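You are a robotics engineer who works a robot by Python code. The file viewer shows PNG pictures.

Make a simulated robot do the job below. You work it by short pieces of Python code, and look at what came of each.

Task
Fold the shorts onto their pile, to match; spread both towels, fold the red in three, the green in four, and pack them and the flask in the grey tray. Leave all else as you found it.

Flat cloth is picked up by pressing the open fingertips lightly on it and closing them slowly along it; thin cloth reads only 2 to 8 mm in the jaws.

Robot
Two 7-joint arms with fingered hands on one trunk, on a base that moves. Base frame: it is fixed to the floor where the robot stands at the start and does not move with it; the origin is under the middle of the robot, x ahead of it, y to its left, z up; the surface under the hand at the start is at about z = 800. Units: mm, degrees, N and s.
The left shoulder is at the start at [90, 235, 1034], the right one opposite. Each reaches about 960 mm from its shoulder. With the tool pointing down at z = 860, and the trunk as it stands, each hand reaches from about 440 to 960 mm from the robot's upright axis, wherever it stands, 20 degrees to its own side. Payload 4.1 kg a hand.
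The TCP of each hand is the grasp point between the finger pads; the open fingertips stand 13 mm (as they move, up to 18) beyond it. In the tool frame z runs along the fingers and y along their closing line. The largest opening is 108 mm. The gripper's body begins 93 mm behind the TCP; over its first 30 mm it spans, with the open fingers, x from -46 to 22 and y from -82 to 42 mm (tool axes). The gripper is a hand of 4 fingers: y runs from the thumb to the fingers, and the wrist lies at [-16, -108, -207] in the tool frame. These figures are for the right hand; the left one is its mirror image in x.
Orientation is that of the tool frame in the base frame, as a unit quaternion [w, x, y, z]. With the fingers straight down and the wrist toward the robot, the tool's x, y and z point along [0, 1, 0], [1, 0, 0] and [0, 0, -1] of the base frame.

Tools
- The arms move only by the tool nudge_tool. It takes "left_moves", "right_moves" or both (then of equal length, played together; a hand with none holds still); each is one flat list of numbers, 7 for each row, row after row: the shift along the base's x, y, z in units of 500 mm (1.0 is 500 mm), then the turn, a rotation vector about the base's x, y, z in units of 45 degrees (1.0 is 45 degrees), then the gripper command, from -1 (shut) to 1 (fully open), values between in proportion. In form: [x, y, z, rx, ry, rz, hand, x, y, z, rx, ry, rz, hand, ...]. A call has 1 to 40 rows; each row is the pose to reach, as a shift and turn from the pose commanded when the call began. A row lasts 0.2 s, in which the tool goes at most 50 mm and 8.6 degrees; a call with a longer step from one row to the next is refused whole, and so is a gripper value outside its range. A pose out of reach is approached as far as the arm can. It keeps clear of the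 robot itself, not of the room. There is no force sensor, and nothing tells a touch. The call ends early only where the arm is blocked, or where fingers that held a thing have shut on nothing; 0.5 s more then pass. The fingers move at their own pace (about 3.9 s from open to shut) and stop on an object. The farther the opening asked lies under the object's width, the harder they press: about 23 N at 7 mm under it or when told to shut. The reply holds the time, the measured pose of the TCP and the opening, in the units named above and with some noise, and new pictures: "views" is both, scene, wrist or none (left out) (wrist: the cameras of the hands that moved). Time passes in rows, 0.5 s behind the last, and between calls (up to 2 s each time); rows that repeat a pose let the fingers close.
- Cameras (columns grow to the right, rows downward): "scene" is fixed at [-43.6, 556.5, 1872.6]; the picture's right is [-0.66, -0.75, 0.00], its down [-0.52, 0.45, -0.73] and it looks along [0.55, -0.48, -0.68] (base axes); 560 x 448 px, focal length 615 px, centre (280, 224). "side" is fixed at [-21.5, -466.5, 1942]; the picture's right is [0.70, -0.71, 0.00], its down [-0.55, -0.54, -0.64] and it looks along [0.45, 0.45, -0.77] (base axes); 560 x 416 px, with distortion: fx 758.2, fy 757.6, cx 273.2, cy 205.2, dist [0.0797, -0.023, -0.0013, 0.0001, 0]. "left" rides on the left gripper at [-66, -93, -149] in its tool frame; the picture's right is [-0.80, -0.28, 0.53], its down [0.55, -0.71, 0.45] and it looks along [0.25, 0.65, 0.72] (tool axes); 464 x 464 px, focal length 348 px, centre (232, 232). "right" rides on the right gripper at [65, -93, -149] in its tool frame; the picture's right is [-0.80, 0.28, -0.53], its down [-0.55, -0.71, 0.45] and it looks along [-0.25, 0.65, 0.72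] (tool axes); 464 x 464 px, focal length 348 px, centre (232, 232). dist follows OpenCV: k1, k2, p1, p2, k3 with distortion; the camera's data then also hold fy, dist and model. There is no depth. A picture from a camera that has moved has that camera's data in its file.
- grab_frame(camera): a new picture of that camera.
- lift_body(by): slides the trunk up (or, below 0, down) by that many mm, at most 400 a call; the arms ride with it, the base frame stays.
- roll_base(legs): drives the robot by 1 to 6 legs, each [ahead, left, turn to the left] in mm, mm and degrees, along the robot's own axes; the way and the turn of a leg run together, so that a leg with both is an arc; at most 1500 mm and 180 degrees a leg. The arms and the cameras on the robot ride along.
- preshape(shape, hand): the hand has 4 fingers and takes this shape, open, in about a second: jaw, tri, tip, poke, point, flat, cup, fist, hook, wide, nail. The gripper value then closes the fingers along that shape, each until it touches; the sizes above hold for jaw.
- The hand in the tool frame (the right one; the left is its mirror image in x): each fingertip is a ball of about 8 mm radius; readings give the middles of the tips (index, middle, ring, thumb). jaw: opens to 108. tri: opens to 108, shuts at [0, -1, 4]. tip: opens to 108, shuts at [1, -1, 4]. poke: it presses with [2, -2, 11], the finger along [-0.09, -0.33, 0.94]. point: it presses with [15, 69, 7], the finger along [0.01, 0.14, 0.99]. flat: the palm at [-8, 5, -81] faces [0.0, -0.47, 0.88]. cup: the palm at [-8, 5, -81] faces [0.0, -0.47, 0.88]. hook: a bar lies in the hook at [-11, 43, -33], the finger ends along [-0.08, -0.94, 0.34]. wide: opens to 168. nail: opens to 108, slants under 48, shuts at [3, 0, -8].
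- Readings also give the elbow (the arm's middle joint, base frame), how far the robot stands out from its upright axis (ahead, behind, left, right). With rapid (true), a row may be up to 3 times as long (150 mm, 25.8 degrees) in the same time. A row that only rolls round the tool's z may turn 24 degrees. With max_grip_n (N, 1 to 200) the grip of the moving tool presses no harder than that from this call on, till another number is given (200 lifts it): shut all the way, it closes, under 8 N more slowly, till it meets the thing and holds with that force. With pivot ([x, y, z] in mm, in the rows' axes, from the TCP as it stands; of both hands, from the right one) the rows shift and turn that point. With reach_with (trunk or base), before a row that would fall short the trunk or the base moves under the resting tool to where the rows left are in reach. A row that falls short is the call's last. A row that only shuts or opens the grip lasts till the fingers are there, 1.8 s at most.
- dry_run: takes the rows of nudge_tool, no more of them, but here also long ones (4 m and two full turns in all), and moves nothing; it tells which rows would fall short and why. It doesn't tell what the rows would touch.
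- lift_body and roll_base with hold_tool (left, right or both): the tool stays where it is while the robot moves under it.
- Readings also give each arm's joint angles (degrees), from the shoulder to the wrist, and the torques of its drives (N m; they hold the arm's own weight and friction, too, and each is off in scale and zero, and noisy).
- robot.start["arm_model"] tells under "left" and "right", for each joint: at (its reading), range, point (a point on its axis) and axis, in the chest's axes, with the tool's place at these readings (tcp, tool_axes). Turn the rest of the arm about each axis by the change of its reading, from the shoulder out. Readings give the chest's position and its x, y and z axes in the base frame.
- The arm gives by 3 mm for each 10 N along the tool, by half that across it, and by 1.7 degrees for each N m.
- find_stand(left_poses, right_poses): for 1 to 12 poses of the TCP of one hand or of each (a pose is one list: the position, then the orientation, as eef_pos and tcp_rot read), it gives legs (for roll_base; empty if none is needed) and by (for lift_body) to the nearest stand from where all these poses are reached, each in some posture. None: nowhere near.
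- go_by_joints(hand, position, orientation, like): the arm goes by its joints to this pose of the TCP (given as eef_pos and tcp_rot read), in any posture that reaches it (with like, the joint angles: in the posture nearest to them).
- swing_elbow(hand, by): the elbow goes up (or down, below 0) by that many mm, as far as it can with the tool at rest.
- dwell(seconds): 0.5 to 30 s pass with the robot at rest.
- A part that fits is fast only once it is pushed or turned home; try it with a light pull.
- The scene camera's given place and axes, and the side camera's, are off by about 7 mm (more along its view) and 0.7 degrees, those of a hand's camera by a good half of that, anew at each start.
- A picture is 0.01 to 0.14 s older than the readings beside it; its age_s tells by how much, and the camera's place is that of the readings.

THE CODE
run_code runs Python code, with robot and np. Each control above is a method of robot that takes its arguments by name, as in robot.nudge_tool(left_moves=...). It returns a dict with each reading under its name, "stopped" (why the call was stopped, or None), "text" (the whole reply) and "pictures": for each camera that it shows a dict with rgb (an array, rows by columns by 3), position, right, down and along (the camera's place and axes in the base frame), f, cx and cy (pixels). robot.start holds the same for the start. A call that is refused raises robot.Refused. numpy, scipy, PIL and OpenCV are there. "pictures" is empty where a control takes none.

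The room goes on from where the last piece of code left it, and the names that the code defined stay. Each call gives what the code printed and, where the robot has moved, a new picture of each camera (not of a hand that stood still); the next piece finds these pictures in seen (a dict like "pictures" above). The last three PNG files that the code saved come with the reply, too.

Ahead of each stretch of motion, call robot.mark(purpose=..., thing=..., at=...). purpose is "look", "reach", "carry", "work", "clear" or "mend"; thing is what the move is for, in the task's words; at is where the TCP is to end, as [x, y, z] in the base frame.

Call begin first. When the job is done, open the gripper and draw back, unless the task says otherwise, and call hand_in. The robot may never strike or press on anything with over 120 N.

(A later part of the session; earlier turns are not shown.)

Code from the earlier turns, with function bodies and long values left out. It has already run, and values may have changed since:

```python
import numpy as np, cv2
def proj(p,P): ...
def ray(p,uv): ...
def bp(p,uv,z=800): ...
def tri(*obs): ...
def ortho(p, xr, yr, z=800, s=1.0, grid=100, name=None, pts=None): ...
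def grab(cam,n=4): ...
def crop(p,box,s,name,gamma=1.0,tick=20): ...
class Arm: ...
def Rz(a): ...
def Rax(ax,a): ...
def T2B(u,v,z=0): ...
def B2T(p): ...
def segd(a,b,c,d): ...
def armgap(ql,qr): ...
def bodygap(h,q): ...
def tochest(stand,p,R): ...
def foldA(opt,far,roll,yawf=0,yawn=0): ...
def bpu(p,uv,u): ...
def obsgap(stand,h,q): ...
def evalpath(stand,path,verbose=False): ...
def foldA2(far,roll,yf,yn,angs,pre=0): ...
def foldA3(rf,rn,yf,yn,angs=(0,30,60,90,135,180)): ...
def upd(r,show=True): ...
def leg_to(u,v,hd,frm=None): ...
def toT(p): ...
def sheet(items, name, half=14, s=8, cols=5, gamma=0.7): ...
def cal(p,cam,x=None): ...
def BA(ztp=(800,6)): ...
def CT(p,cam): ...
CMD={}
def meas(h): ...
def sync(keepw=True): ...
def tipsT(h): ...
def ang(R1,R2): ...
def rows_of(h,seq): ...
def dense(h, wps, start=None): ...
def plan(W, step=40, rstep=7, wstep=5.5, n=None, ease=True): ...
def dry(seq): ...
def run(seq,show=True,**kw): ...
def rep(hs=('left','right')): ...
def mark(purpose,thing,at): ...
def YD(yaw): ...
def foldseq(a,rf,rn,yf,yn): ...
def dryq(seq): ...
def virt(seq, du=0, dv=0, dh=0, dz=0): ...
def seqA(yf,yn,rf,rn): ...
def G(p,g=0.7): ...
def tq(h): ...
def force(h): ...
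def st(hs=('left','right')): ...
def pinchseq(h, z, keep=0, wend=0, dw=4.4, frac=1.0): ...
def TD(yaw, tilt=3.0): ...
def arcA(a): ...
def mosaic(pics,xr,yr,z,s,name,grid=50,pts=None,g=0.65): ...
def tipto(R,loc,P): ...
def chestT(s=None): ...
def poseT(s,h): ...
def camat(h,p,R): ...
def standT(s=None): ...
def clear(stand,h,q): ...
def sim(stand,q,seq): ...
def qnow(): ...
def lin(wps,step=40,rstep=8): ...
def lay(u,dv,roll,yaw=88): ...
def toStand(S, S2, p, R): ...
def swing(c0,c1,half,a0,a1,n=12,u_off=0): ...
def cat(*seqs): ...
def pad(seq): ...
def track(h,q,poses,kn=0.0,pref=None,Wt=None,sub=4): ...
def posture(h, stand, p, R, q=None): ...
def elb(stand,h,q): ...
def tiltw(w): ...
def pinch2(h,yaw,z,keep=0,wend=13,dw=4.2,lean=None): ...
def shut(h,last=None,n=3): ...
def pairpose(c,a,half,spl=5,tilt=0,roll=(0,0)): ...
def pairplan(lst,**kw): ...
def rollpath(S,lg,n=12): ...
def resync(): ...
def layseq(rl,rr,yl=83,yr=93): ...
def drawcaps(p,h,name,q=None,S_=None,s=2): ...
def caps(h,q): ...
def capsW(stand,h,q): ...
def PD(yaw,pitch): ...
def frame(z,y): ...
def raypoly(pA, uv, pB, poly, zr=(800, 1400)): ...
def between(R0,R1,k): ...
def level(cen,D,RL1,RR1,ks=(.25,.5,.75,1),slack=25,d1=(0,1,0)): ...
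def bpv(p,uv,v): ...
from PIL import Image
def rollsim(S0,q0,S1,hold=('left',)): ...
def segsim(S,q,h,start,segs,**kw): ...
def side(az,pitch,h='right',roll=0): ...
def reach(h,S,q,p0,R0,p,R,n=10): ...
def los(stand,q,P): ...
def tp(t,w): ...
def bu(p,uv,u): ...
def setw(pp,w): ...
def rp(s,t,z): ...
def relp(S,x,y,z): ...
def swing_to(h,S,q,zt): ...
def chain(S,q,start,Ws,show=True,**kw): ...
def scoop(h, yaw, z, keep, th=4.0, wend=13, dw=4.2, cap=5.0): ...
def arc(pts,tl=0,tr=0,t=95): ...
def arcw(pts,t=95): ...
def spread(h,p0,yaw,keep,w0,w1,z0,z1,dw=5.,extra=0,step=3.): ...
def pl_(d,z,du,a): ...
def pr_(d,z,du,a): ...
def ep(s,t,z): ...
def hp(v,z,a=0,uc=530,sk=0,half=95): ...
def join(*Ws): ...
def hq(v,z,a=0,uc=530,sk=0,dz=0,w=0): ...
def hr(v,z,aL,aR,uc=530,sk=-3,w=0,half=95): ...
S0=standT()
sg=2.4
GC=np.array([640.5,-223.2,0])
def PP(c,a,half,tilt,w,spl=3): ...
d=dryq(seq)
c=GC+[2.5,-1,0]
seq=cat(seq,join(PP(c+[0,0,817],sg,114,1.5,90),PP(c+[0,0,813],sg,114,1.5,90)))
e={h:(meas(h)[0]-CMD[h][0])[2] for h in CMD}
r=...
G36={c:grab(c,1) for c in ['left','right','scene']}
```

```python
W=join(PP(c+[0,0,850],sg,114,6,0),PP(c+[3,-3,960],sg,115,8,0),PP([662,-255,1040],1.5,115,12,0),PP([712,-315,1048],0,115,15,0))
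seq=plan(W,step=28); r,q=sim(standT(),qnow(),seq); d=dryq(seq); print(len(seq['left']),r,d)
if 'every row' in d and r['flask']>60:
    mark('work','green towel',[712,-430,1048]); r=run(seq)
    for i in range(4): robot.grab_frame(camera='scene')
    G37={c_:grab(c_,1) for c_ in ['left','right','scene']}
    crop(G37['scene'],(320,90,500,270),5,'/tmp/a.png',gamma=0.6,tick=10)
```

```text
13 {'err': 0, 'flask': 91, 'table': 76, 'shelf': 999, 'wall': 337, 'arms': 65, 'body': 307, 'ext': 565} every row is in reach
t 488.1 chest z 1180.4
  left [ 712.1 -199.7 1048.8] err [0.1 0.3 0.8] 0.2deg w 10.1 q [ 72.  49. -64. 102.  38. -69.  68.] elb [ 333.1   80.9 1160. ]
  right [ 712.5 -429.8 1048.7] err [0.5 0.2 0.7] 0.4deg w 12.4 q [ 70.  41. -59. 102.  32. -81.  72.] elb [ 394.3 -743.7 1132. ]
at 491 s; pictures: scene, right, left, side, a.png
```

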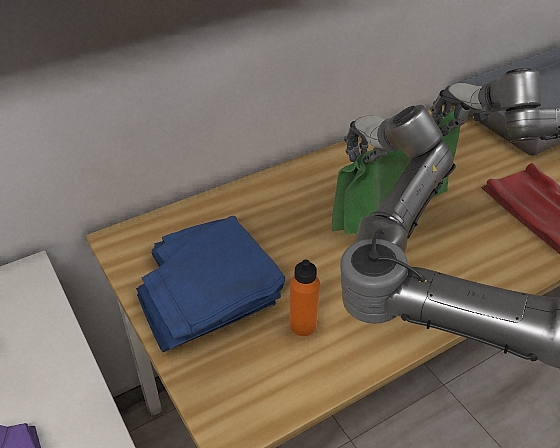

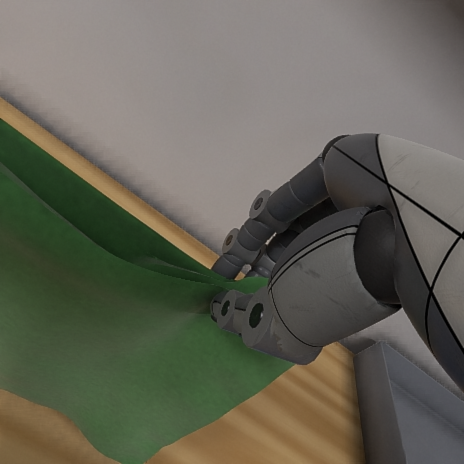

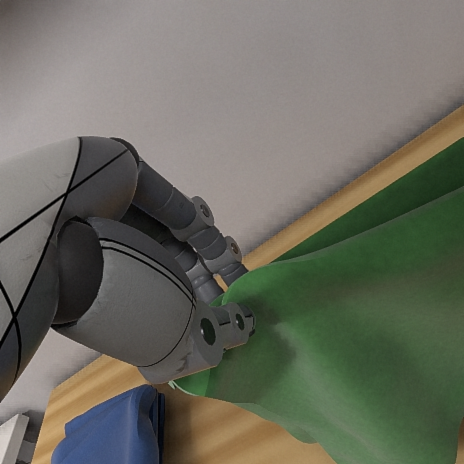

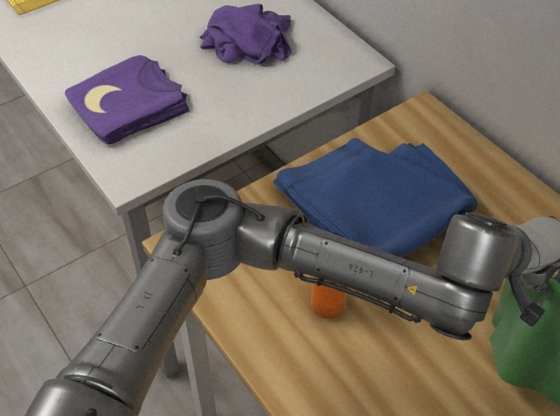

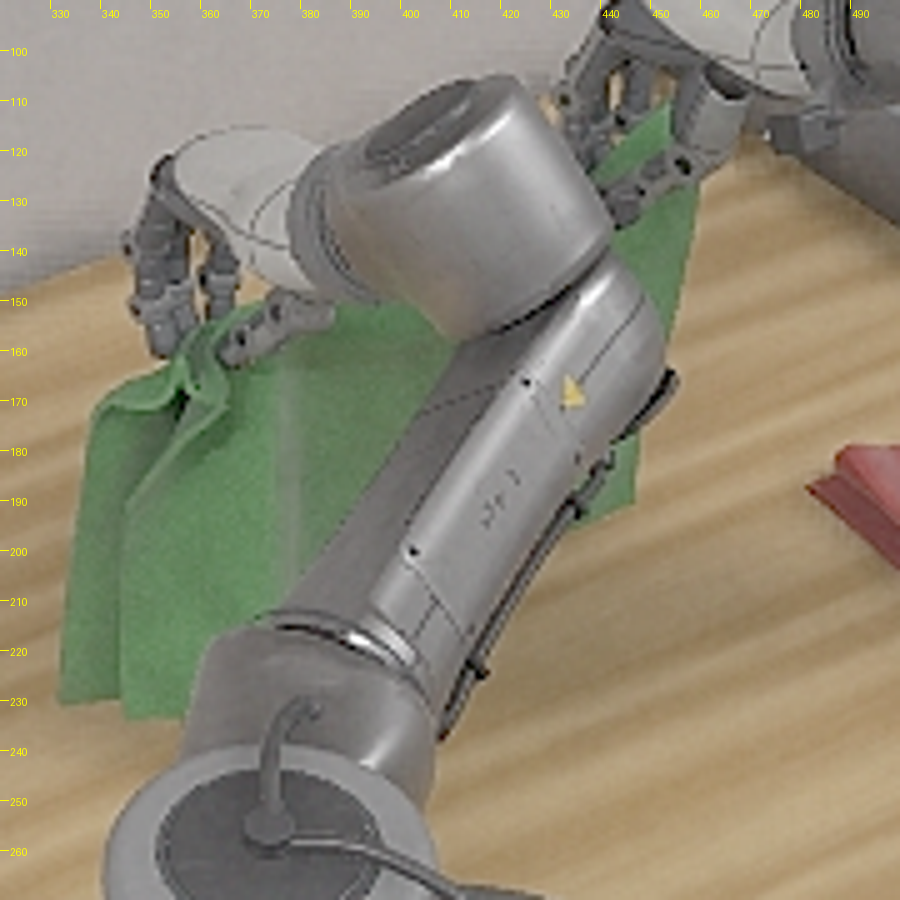

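```python
W=join(PP([706,-315,1014],0,116,15,0),PP([680,-315,996],0,116,16,0),PP([600,-315,928],0,116,22,0),PP([520,-315,860],0,116,30,0),PP([484,-315,836],0,116,36,0),PP([472,-315,831],0,116,38,0))
seq=plan(W,step=20); r,q=sim(standT(),qnow(),seq); d=dryq(seq); print(len(seq['left']),r,d,{h:(np.degrees(q[h]).round(),elb(standT(),h,q[h]).round()) for h in q})
if 'every row' in d and r['flask']>60 and r['table']>-5:
    mark('work','green towel',[472,-431,831]); r=run(seq)
    G38={c_:grab(c_,2) for c_ in ['left','right','scene']}
    crop(G38['scene'],(330,170,520,330),5,'/tmp/a.png',gamma=0.6,tick=10)
    mosaic([(c_,G38[c_]) for c_ in ('scene',)],(350,800),(-560,-80),807,1.6,'/tmp/b.png')
```

```text
18 {'err': 0, 'flask': 146, 'table': 15, 'shelf': 999, 'wall': 338, 'arms': 70, 'body': 130, 'ext': 540} every row is in reach {'left': (array([ 26.,  51., -75., 123., -41., -70.,  97.]), array([146., 141., 954.])), 'right': (array([ 35.,  39., -86., 121., -38., -91.,  98.]), array([ 257., -792.,  933.]))}
t 496.2 chest z 1180.7
  left [ 472.4 -196.8  831.3] err [0.4 2.2 0.3] 0.3deg w 8.2 q [ 27.  52. -76. 124. -41. -71.  98.] elb [147.6 144.2 958. ]
  right [ 471.7 -429.   831.5] err [-0.3  2.   0.5] 0.5deg w 10.1 q [ 36.  39. -87. 122. -38. -92.  98.] elb [ 260.5 -791.2  935. ]
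at 496 s; pictures: scene, right, left, side, a.png, b.png
```

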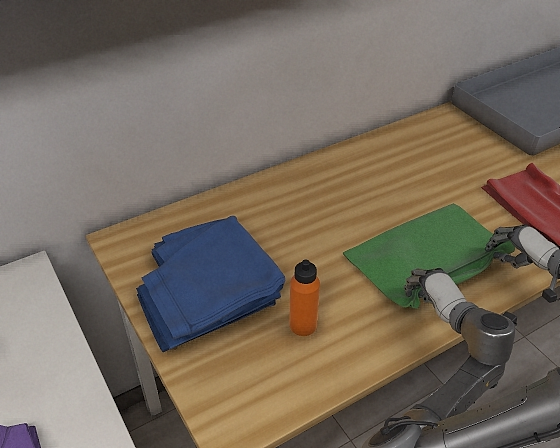

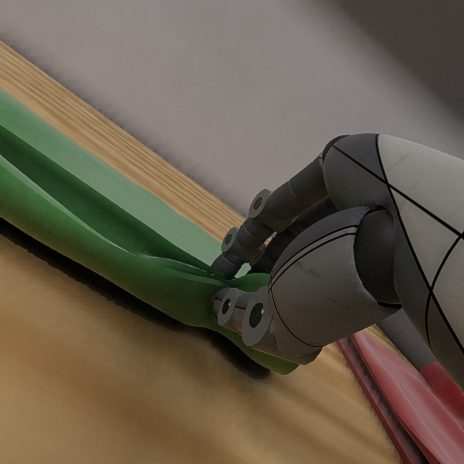

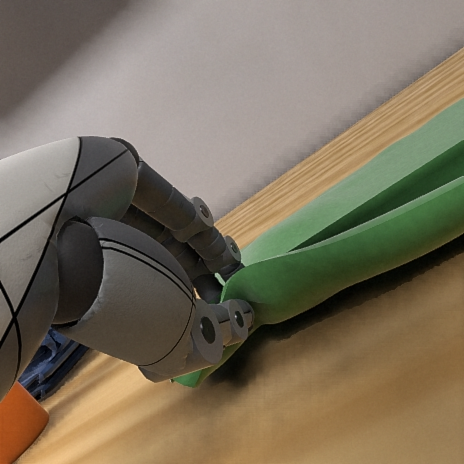

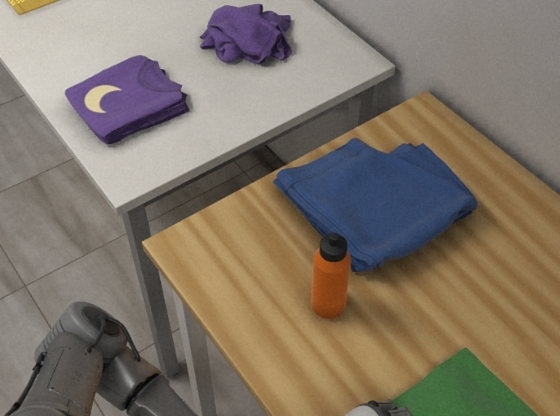

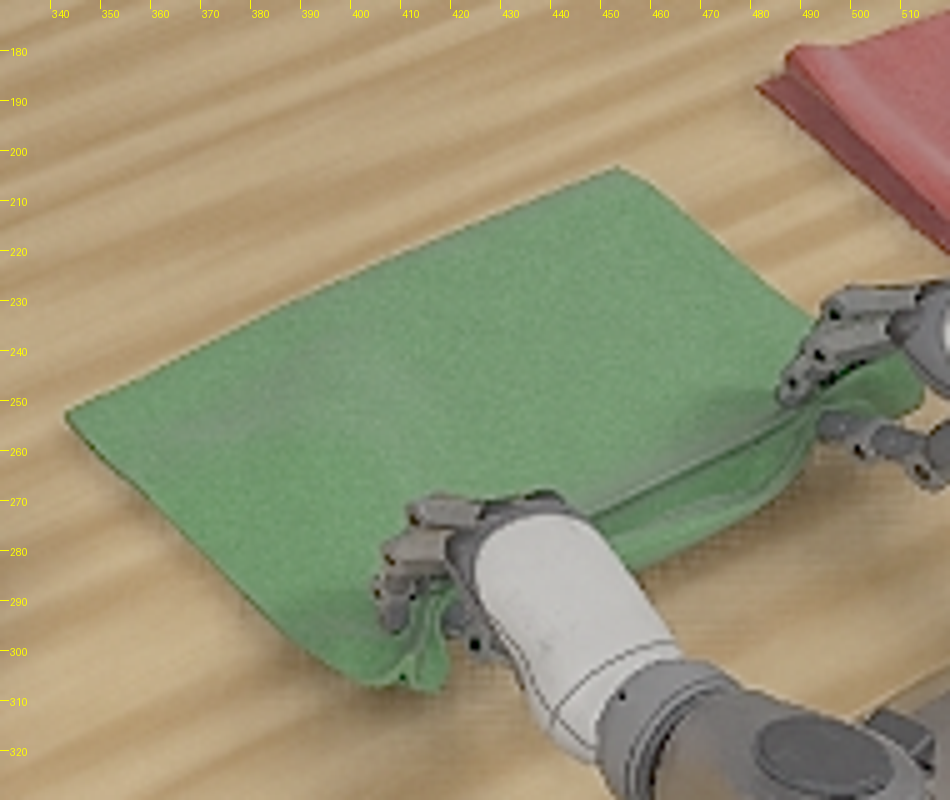

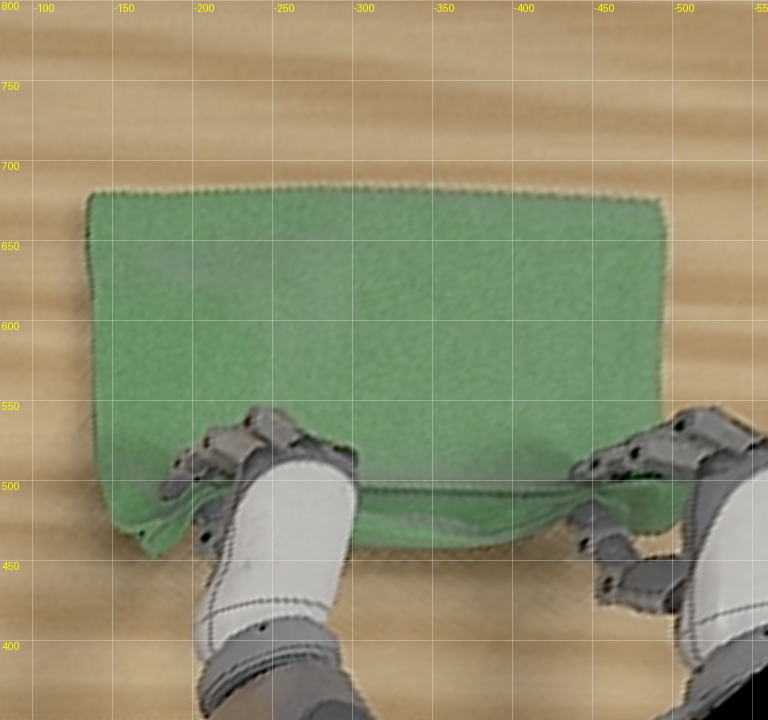

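```python
s2=join(*[PP([472,-315,831],0,116,38,w) for w in (14,21,27)],PP([467,-315,832],0,116,37,33),PP([458,-315,834],0,116,35,39),PP([446,-315,838],0,116,32,45),PP([436,-315,848],0,116,27,51),PP([434,-315,868],0,116,21,57),PP([446,-315,895],0,116,14,63),PP([475,-315,920],0,116,8,69),PP([505,-315,935],0,116,3,74))
r,q=sim(standT(),qnow(),s2); print(dryq(s2),r,{h:(np.degrees(q[h]).round(),elb(standT(),h,q[h]).round()) for h in q})
mark('clear','green towel',[505,-431,935]); r=run(s2)
G39={c_:grab(c_,2) for c_ in ['left','right','scene']}
crop(G39['scene'],(330,170,540,340),4.5,'/tmp/a.png',gamma=0.6,tick=10)
mosaic([(c_,G39[c_]) for c_ in ('scene','left','right')],(350,750),(-540,-100),807,1.0,'/tmp/b.png')
```

```text
every row is in reach {'err': 0, 'flask': 190, 'table': 15, 'shelf': 999, 'wall': 526, 'arms': 68, 'body': 93, 'ext': 386} {'left': (array([ 51.,  54., -60., 133.,  33., -88.,  77.]), array([ 260.,  133., 1069.])), 'right': (array([  50.,   38.,  -57.,  131.,   26., -104.,   80.]), array([ 337., -765., 1008.]))}
t 500.4 chest z 1179.8
  left [ 505.9 -197.7  934.2] err [ 0.9  1.3 -0.8] 0.2deg w 76.6 q [ 52.  55. -61. 134.  32. -87.  79.] elb [ 261.4  137.5 1077. ]
  right [ 505.3 -430.   935. ] err [ 0.3  1.  -0. ] 0.2deg w 73.5 q [  50.   38.  -57.  132.   26. -106.   80.] elb [ 337.7 -762.6 1006. ]
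at 500 s; pictures: scene, right, left, side, a.png, b.png
```

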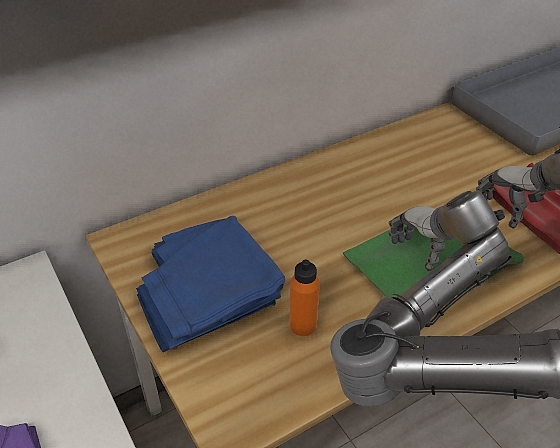

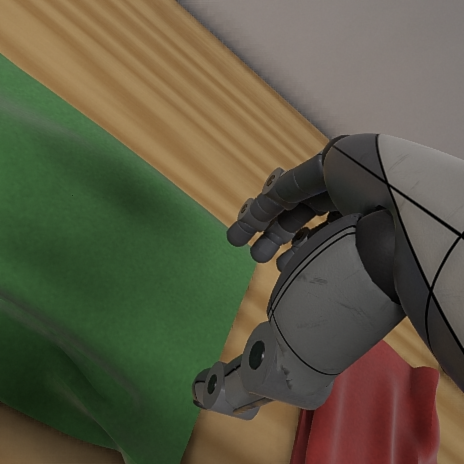

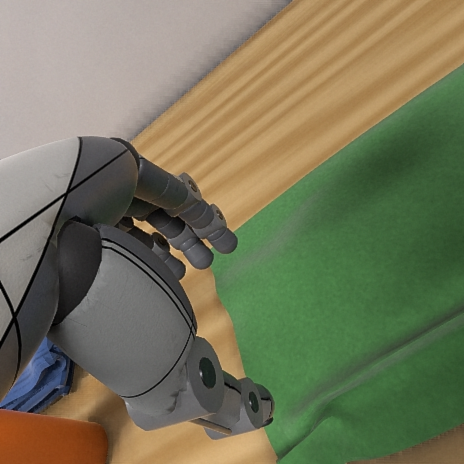

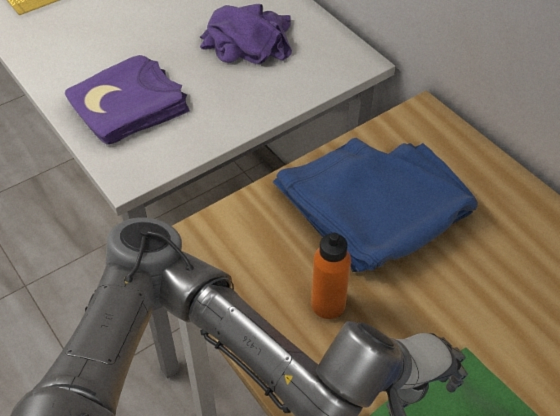

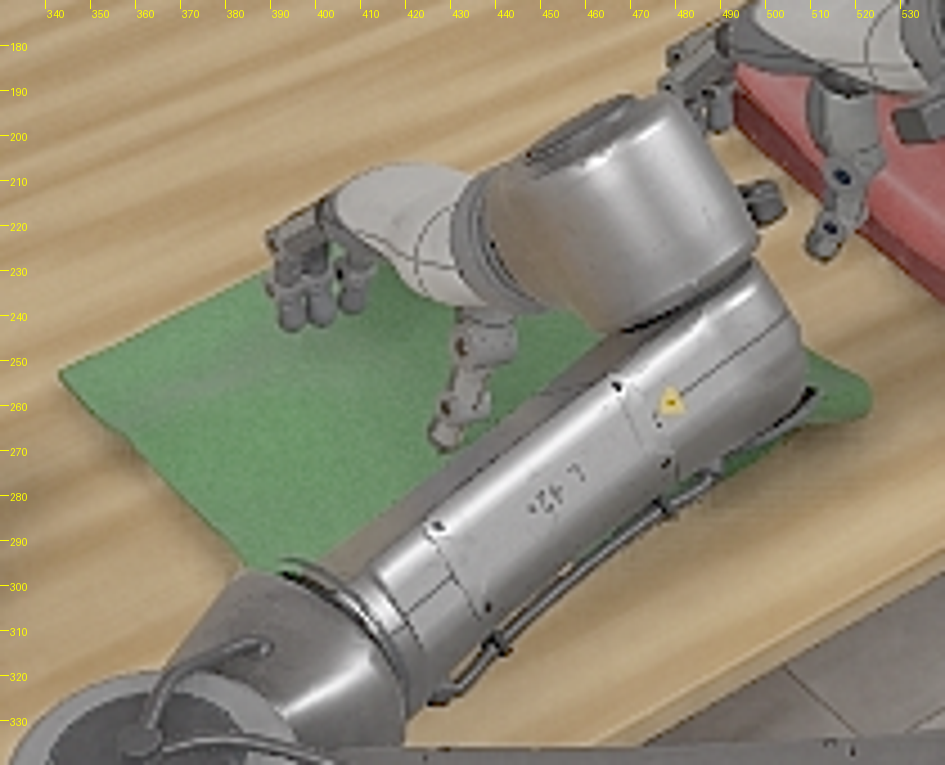

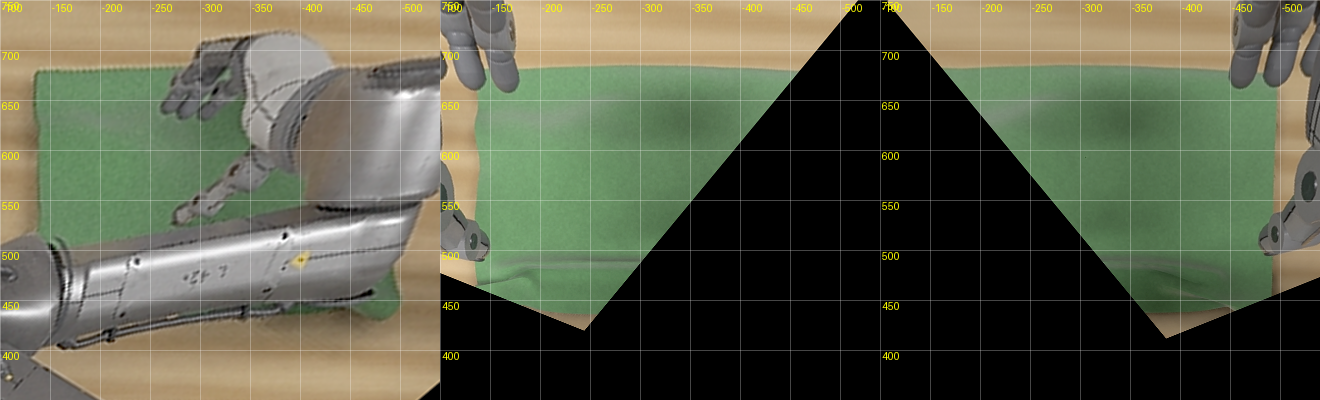

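```python
G39['scene']=grab('scene',6); G39['side']=grab('side',4)
crop(G39['scene'],(335,230,405,305),12,'/tmp/a.png',gamma=0.6,tick=10)
crop(G39['left'],(190,150,400,400),4,'/tmp/b.png',gamma=0.8,tick=20)
crop(G38['scene'],(335,230,405,305),12,'/tmp/c.png',gamma=0.6,tick=10)
```

```text
at 500 s; pictures: a.png, b.png, c.png
```

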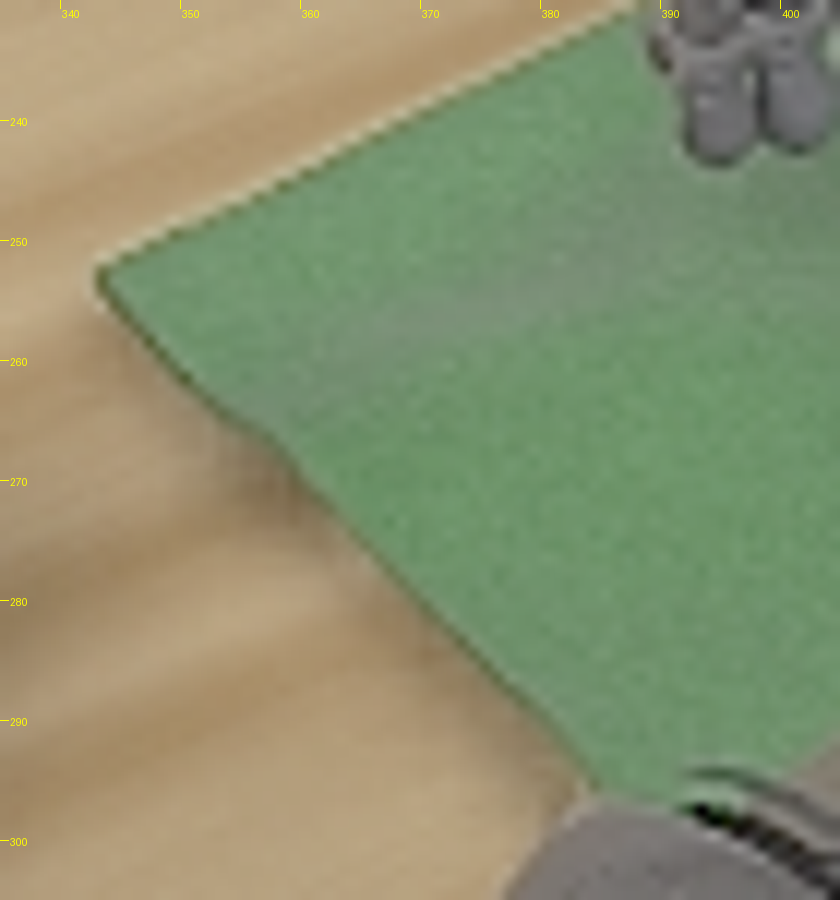

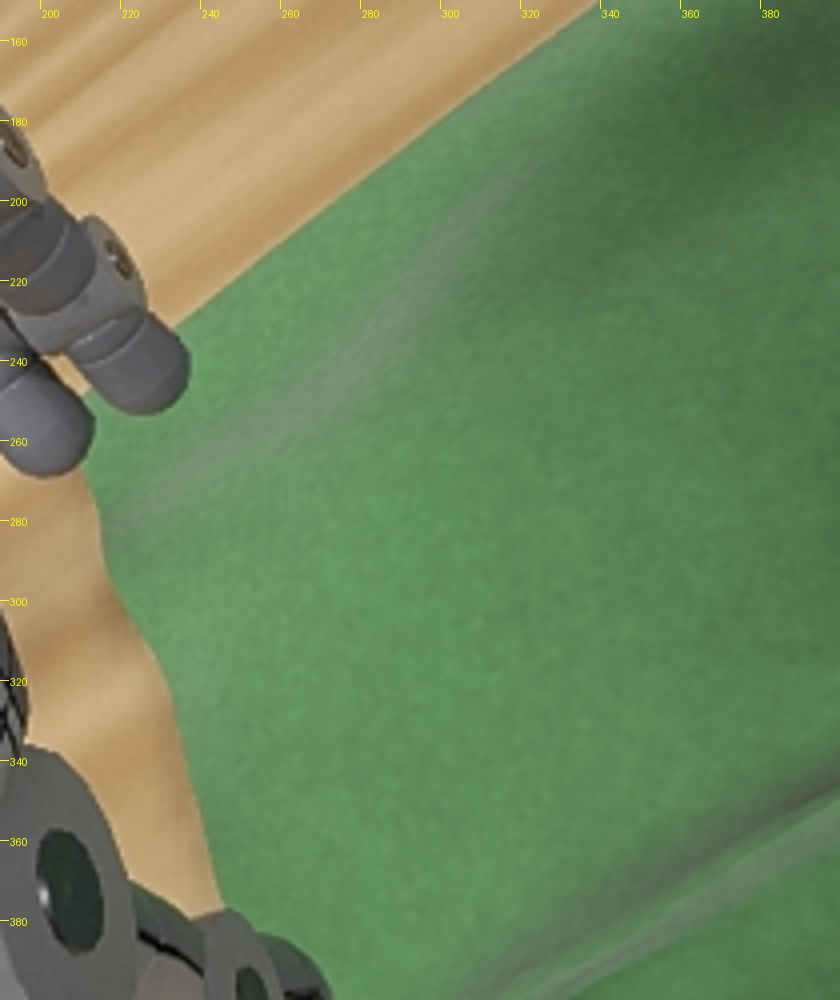

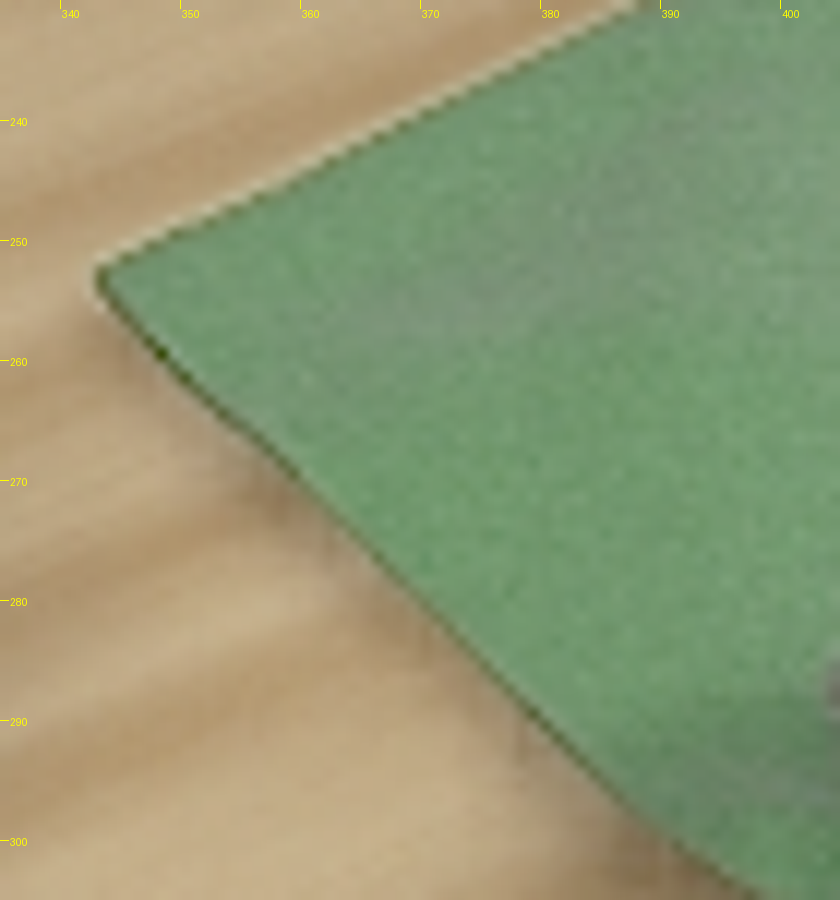

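```python
def ho(v,z,aL,aR,uc,half,sk=0,w=0,dz=0):
    d=Rz(sk)@np.array([half,0,0]); c=np.array([uc,v,z],float)
    return {'left':[(c-d+[0,0,dz/2],TD(sk-90,aL),w)],'right':[(c+d-[0,0,dz/2],TD(sk+90,aR),w)]}
W=join({'left':[([490,-225,935],TD(-42,3),88)],'right':[([610,-405,930],TD(42,3),88)]},ho(-316,880,1.3,1.3,553,76,0,102))
seq=plan(W,step=35,rstep=7.5); r,q=sim(standT(),qnow(),seq); d=dryq(seq); print(len(seq['left']),r,d,{h:(np.degrees(q[h]).round(),elb(standT(),h,q[h]).round()) for h in q})
if 'every row' in d and r['flask']>60 and r['arms']>35:
    mark('reach','green towel',[629,-316,880]); r=run(seq)
    G40={c_:grab(c_,2) for c_ in ['left','right','scene']}
    mosaic([(c_,G40[c_]) for c_ in ('scene','left','right')],(350,750),(-540,-100),808,1.0,'/tmp/b.png')
```

```text
13 {'err': 0, 'flask': 156, 'table': 130, 'shelf': 999, 'wall': 382, 'arms': 68, 'body': 219, 'ext': 639} every row is in reach {'left': (array([ 65.,  49., -70., 116.,  89., -51., -19.]), array([ 317.,   90., 1119.])), 'right': (array([ 68.,  29., -58.,  78.,  91., -62., -34.]), array([ 403., -673., 1085.]))}
t 504.3 chest z 1180.5
  left [ 477.3 -314.4  880. ] err [ 0.3  1.6 -0. ] 0.3deg w 103.1 q [ 66.  50. -71. 117.  89. -50. -18.] elb [ 316.6   94.3 1124. ]
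  right [ 628.2 -314.7  881. ] err [-0.8  1.3  1. ] 0.2deg w 101.6 q [ 67.  29. -57.  80.  90. -63. -32.] elb [ 402.  -676.4 1083. ]
at 504 s; pictures: scene, right, left, side, b.png
```

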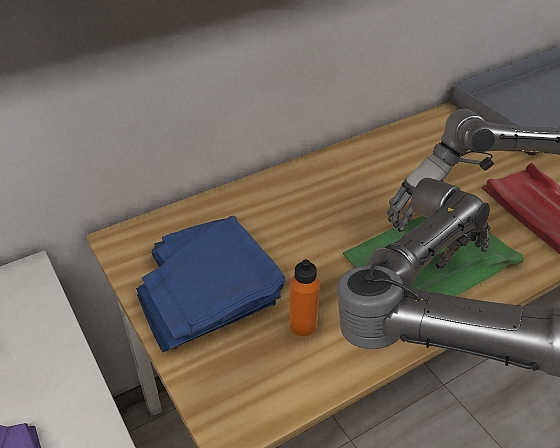

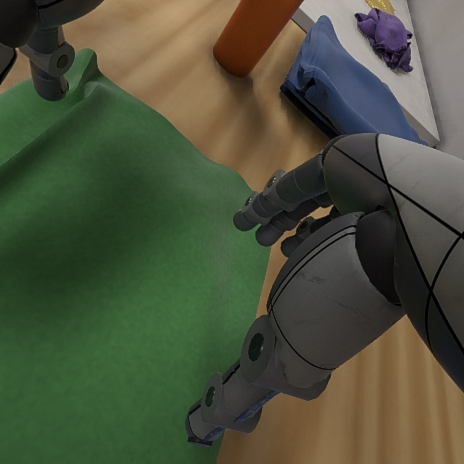

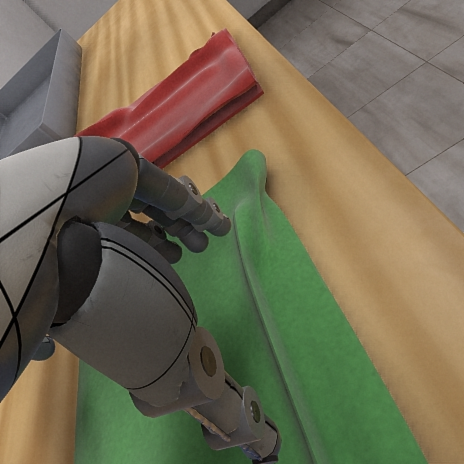

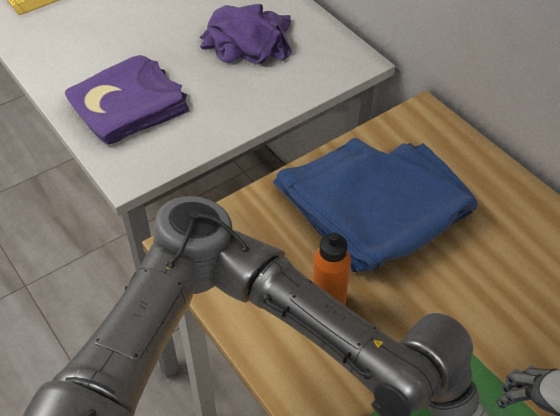

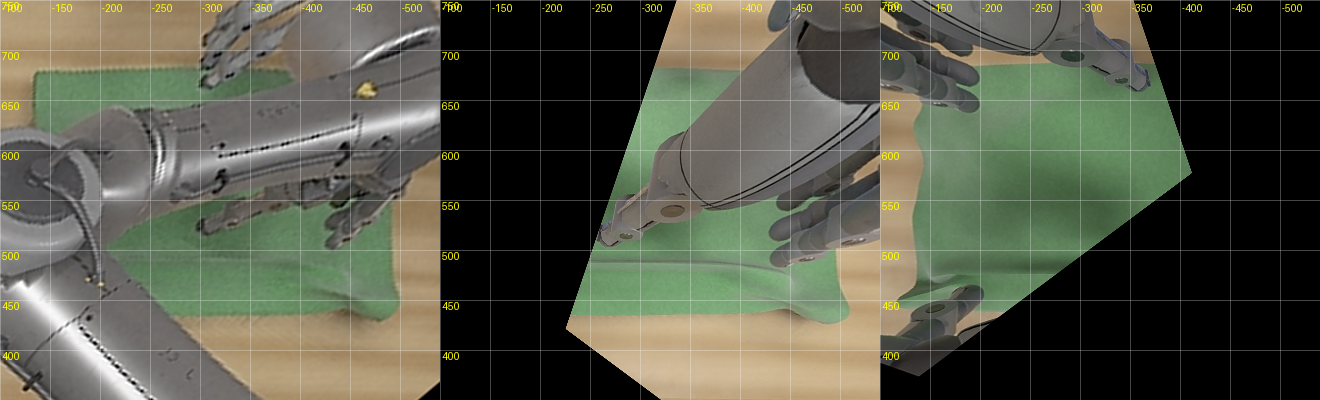

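```python
seq=plan(ho(-317,828,1.3,1.3,555,75,0,102),step=22); seq=cat(seq,join(ho(-317,820,1.3,1.3,555,75,0,102),ho(-317,815.5,1.3,1.3,555,75,0,102)))
mark('reach','green towel',[630,-317,815.5]); r=run(seq,show=False); st()
e={h:(meas(h)[0]-CMD[h][0])[2] for h in CMD}
if all(0.5<v<6.5 for v in e.values()):
    a=pinch2('left',-90,815.5+e['left']-3.2,wend=18); b=pinch2('right',90,815.5+e['right']-3.2,wend=18)
    a+=[(a[-1][0],a[-1][1],12)]; b+=[(b[-1][0],b[-1][1],12)]
    a+=shut('left',a[-1],2); b+=shut('right',b[-1],2)
    r=run({'left':a,'right':b},show=False); st()
G41={c_:grab(c_,1) for c_ in ['left','right','scene']}
crop(G41['left'],(100,130,430,464),2.7,'/tmp/a.png',gamma=0.6); crop(G41['right'],(0,60,360,440),2.5,'/tmp/b.png',gamma=0.6)
```

```text
left cmd z 815.5 err [0.  2.  2.8] w 103.1 tipz [4.6, 3.1, 0.3, 3.5] F [ 0.7  7.1 28.8]
  right cmd z 815.5 err [-0.9  1.5  2.4] w 101.6 tipz [4.2, 3.3, 0.8, 2.4] F [-0.5 -5.9 36.3]
  left cmd z 813.8 err [0.5 1.3 2.9] w 18.9 tipz [3.9, 3.7, 0.7, 1.1] F [-1.6  9.2 28.1]
  right cmd z 813.4 err [-0.4  1.5  3.5] w 16.0 tipz [4.1, 3.8, 1.0, 1.0] F [-0.5 -6.6 33.2]
at 512 s; pictures: scene, right, left, side, a.png, b.png
```

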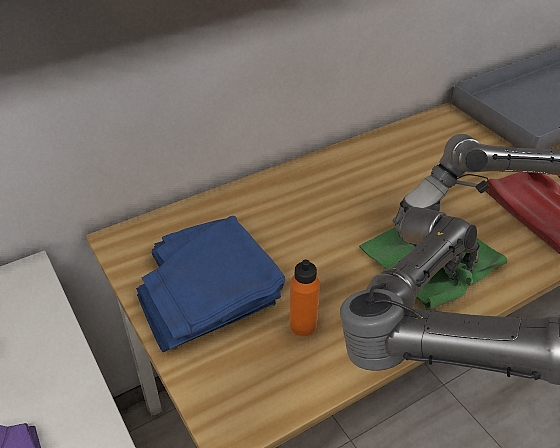

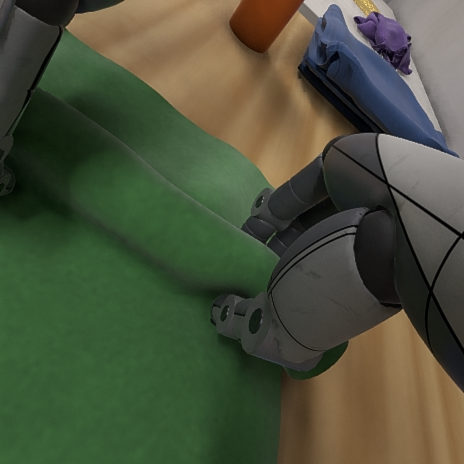

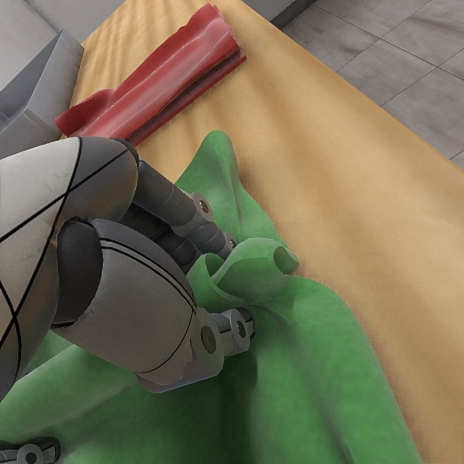

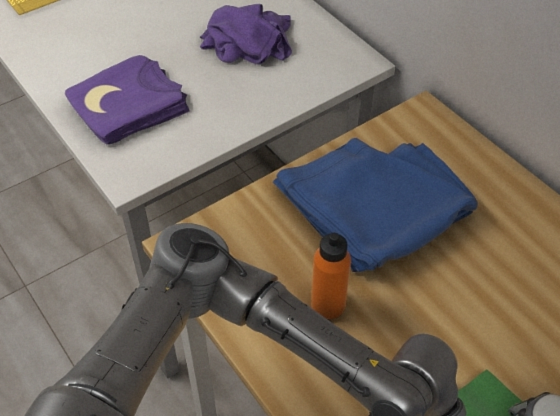

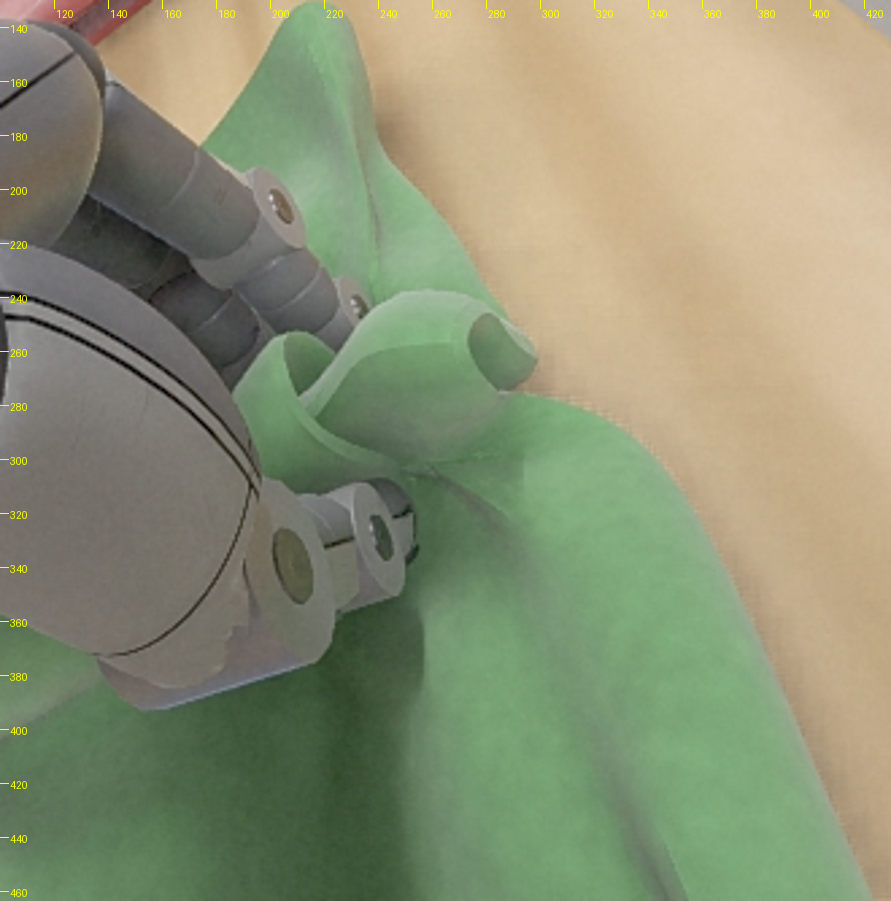

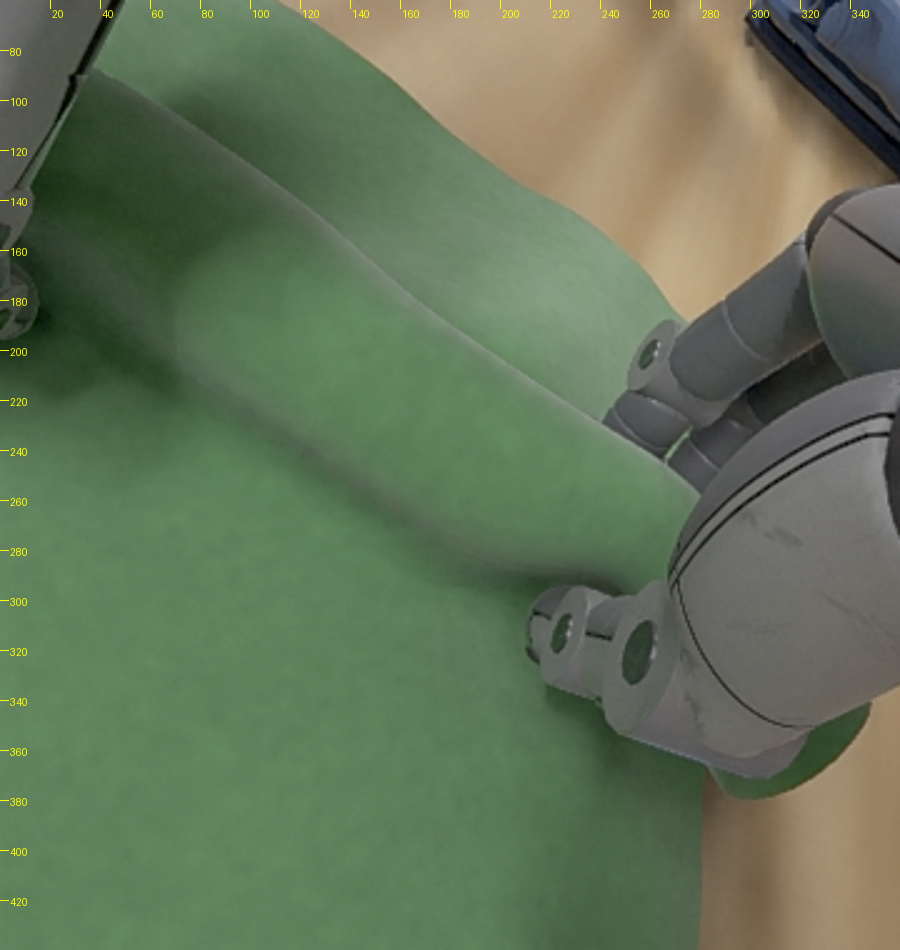

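```python
W=join(ho(-317,850,4,4,555,75),ho(-317,930,3,3,555,76),ho(-317,1000,3,3,555,76))
seq=plan(W,step=26); print(dryq(seq))
mark('work','green towel',[631,-317,1000]); r=run(seq)
G42={c_:grab(c_,2) for c_ in ['left','right','scene']}
crop(G42['scene'],(350,160,500,310),6,'/tmp/a.png',gamma=0.6,tick=10)
crop(G42['left'],(0,200,464,464),2,'/tmp/b.png',gamma=0.6); crop(G42['right'],(0,100,400,464),2.2,'/tmp/c.png',gamma=0.6)
```

```text
every row is in reach
t 514.0 chest z 1180.7
  left [ 479.7 -314.4 1001. ] err [0.7 2.6 1. ] 0.3deg w 15.3 q [ 74.  54. -62. 119. 101. -56. -16.] elb [ 319.3  101.8 1187. ]
  right [ 630.4 -316.  1001.3] err [-0.6  1.   1.3] 0.1deg w 11.1 q [ 74.  33. -51.  84.  96. -70. -27.] elb [ 413.6 -684.6 1140. ]
at 516 s; pictures: scene, right, left, side, a.png, b.png, c.png
```

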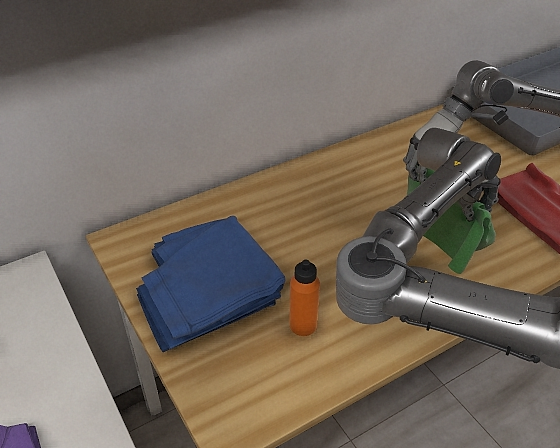

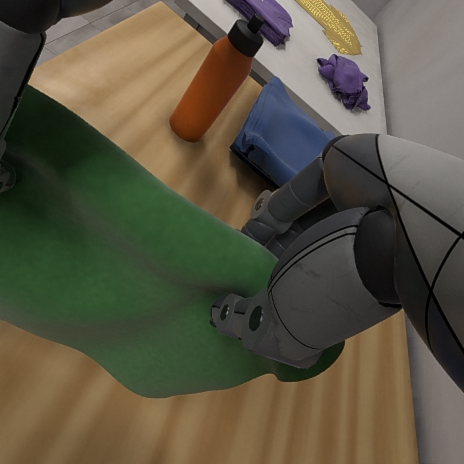

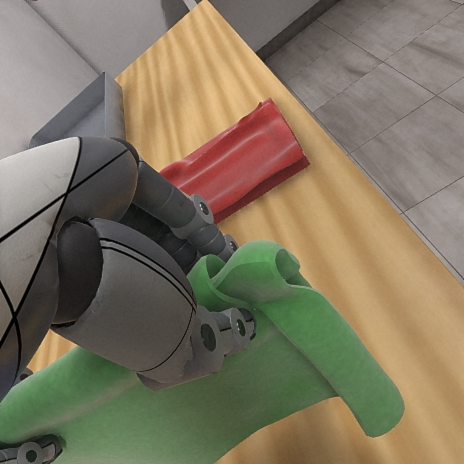

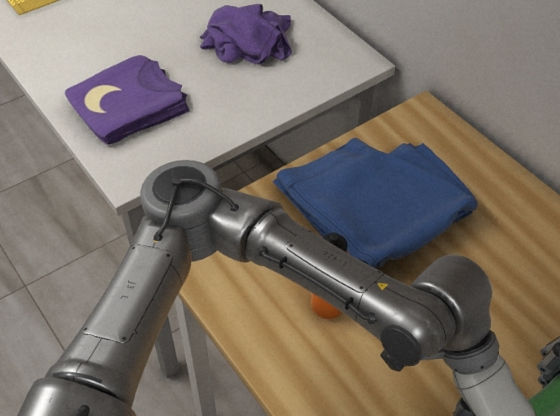

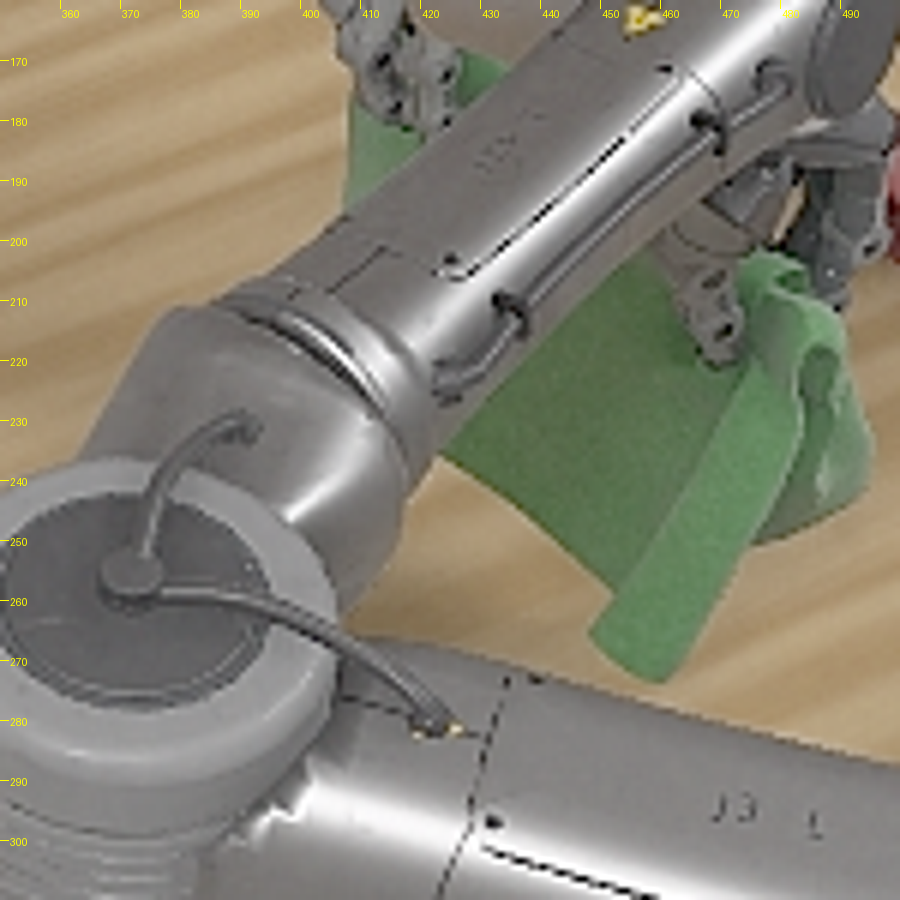

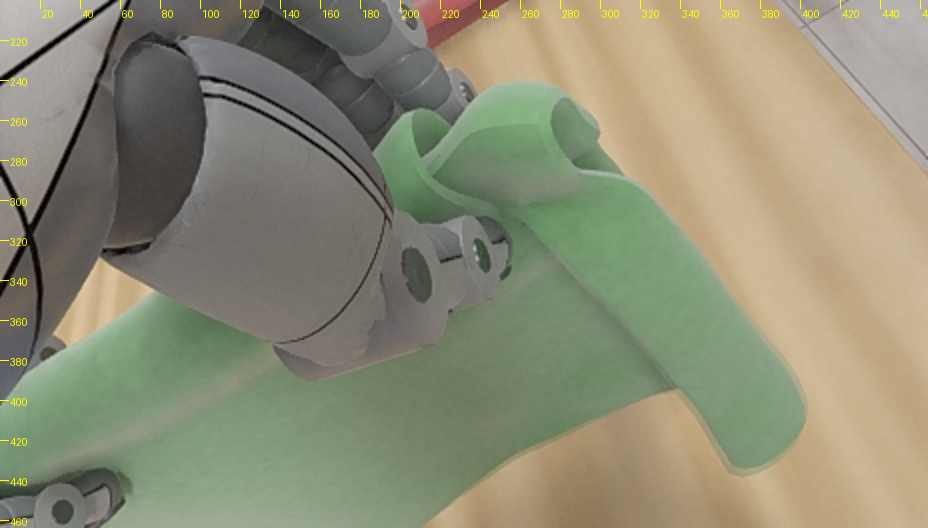

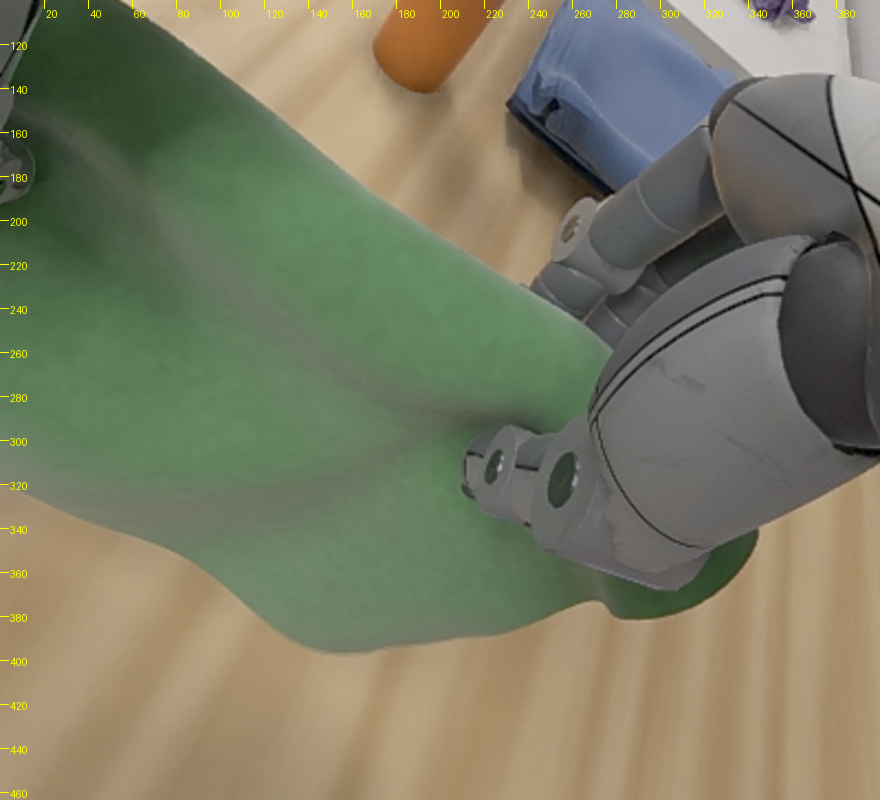

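```python
pS=grab('scene');pD=grab('side');pL=grab('left');pR=grab('right')
Image.fromarray(pS['rgb']).resize((1120,896),Image.LANCZOS).save('s.png')
Image.fromarray(np.hstack([pL['rgb'],pR['rgb']])).resize((1392,696),Image.LANCZOS).save('w.png')
Image.fromarray(pD['rgb']).resize((1120,832),Image.LANCZOS).save('d.png')
rep(); print(standT())
```

```text
t 514.0 chest z 1180.7
  left [ 479.7 -314.4 1001. ] err [0.7 2.6 1. ] 0.3deg w 15.3 q [ 74.  54. -62. 119. 101. -56. -16.] elb [ 319.3  101.8 1187. ]
  right [ 630.4 -316.  1001.3] err [-0.6  1.   1.3] 0.1deg w 11.1 q [ 74.  33. -51.  84.  96. -70. -27.] elb [ 413.6 -684.6 1140. ]
(np.float64(-62.26427377987599), np.float64(-375.67993054016694), 3.000000000000001, 1180.7)
at 516 s; pictures: s.png, w.png, d.png
```

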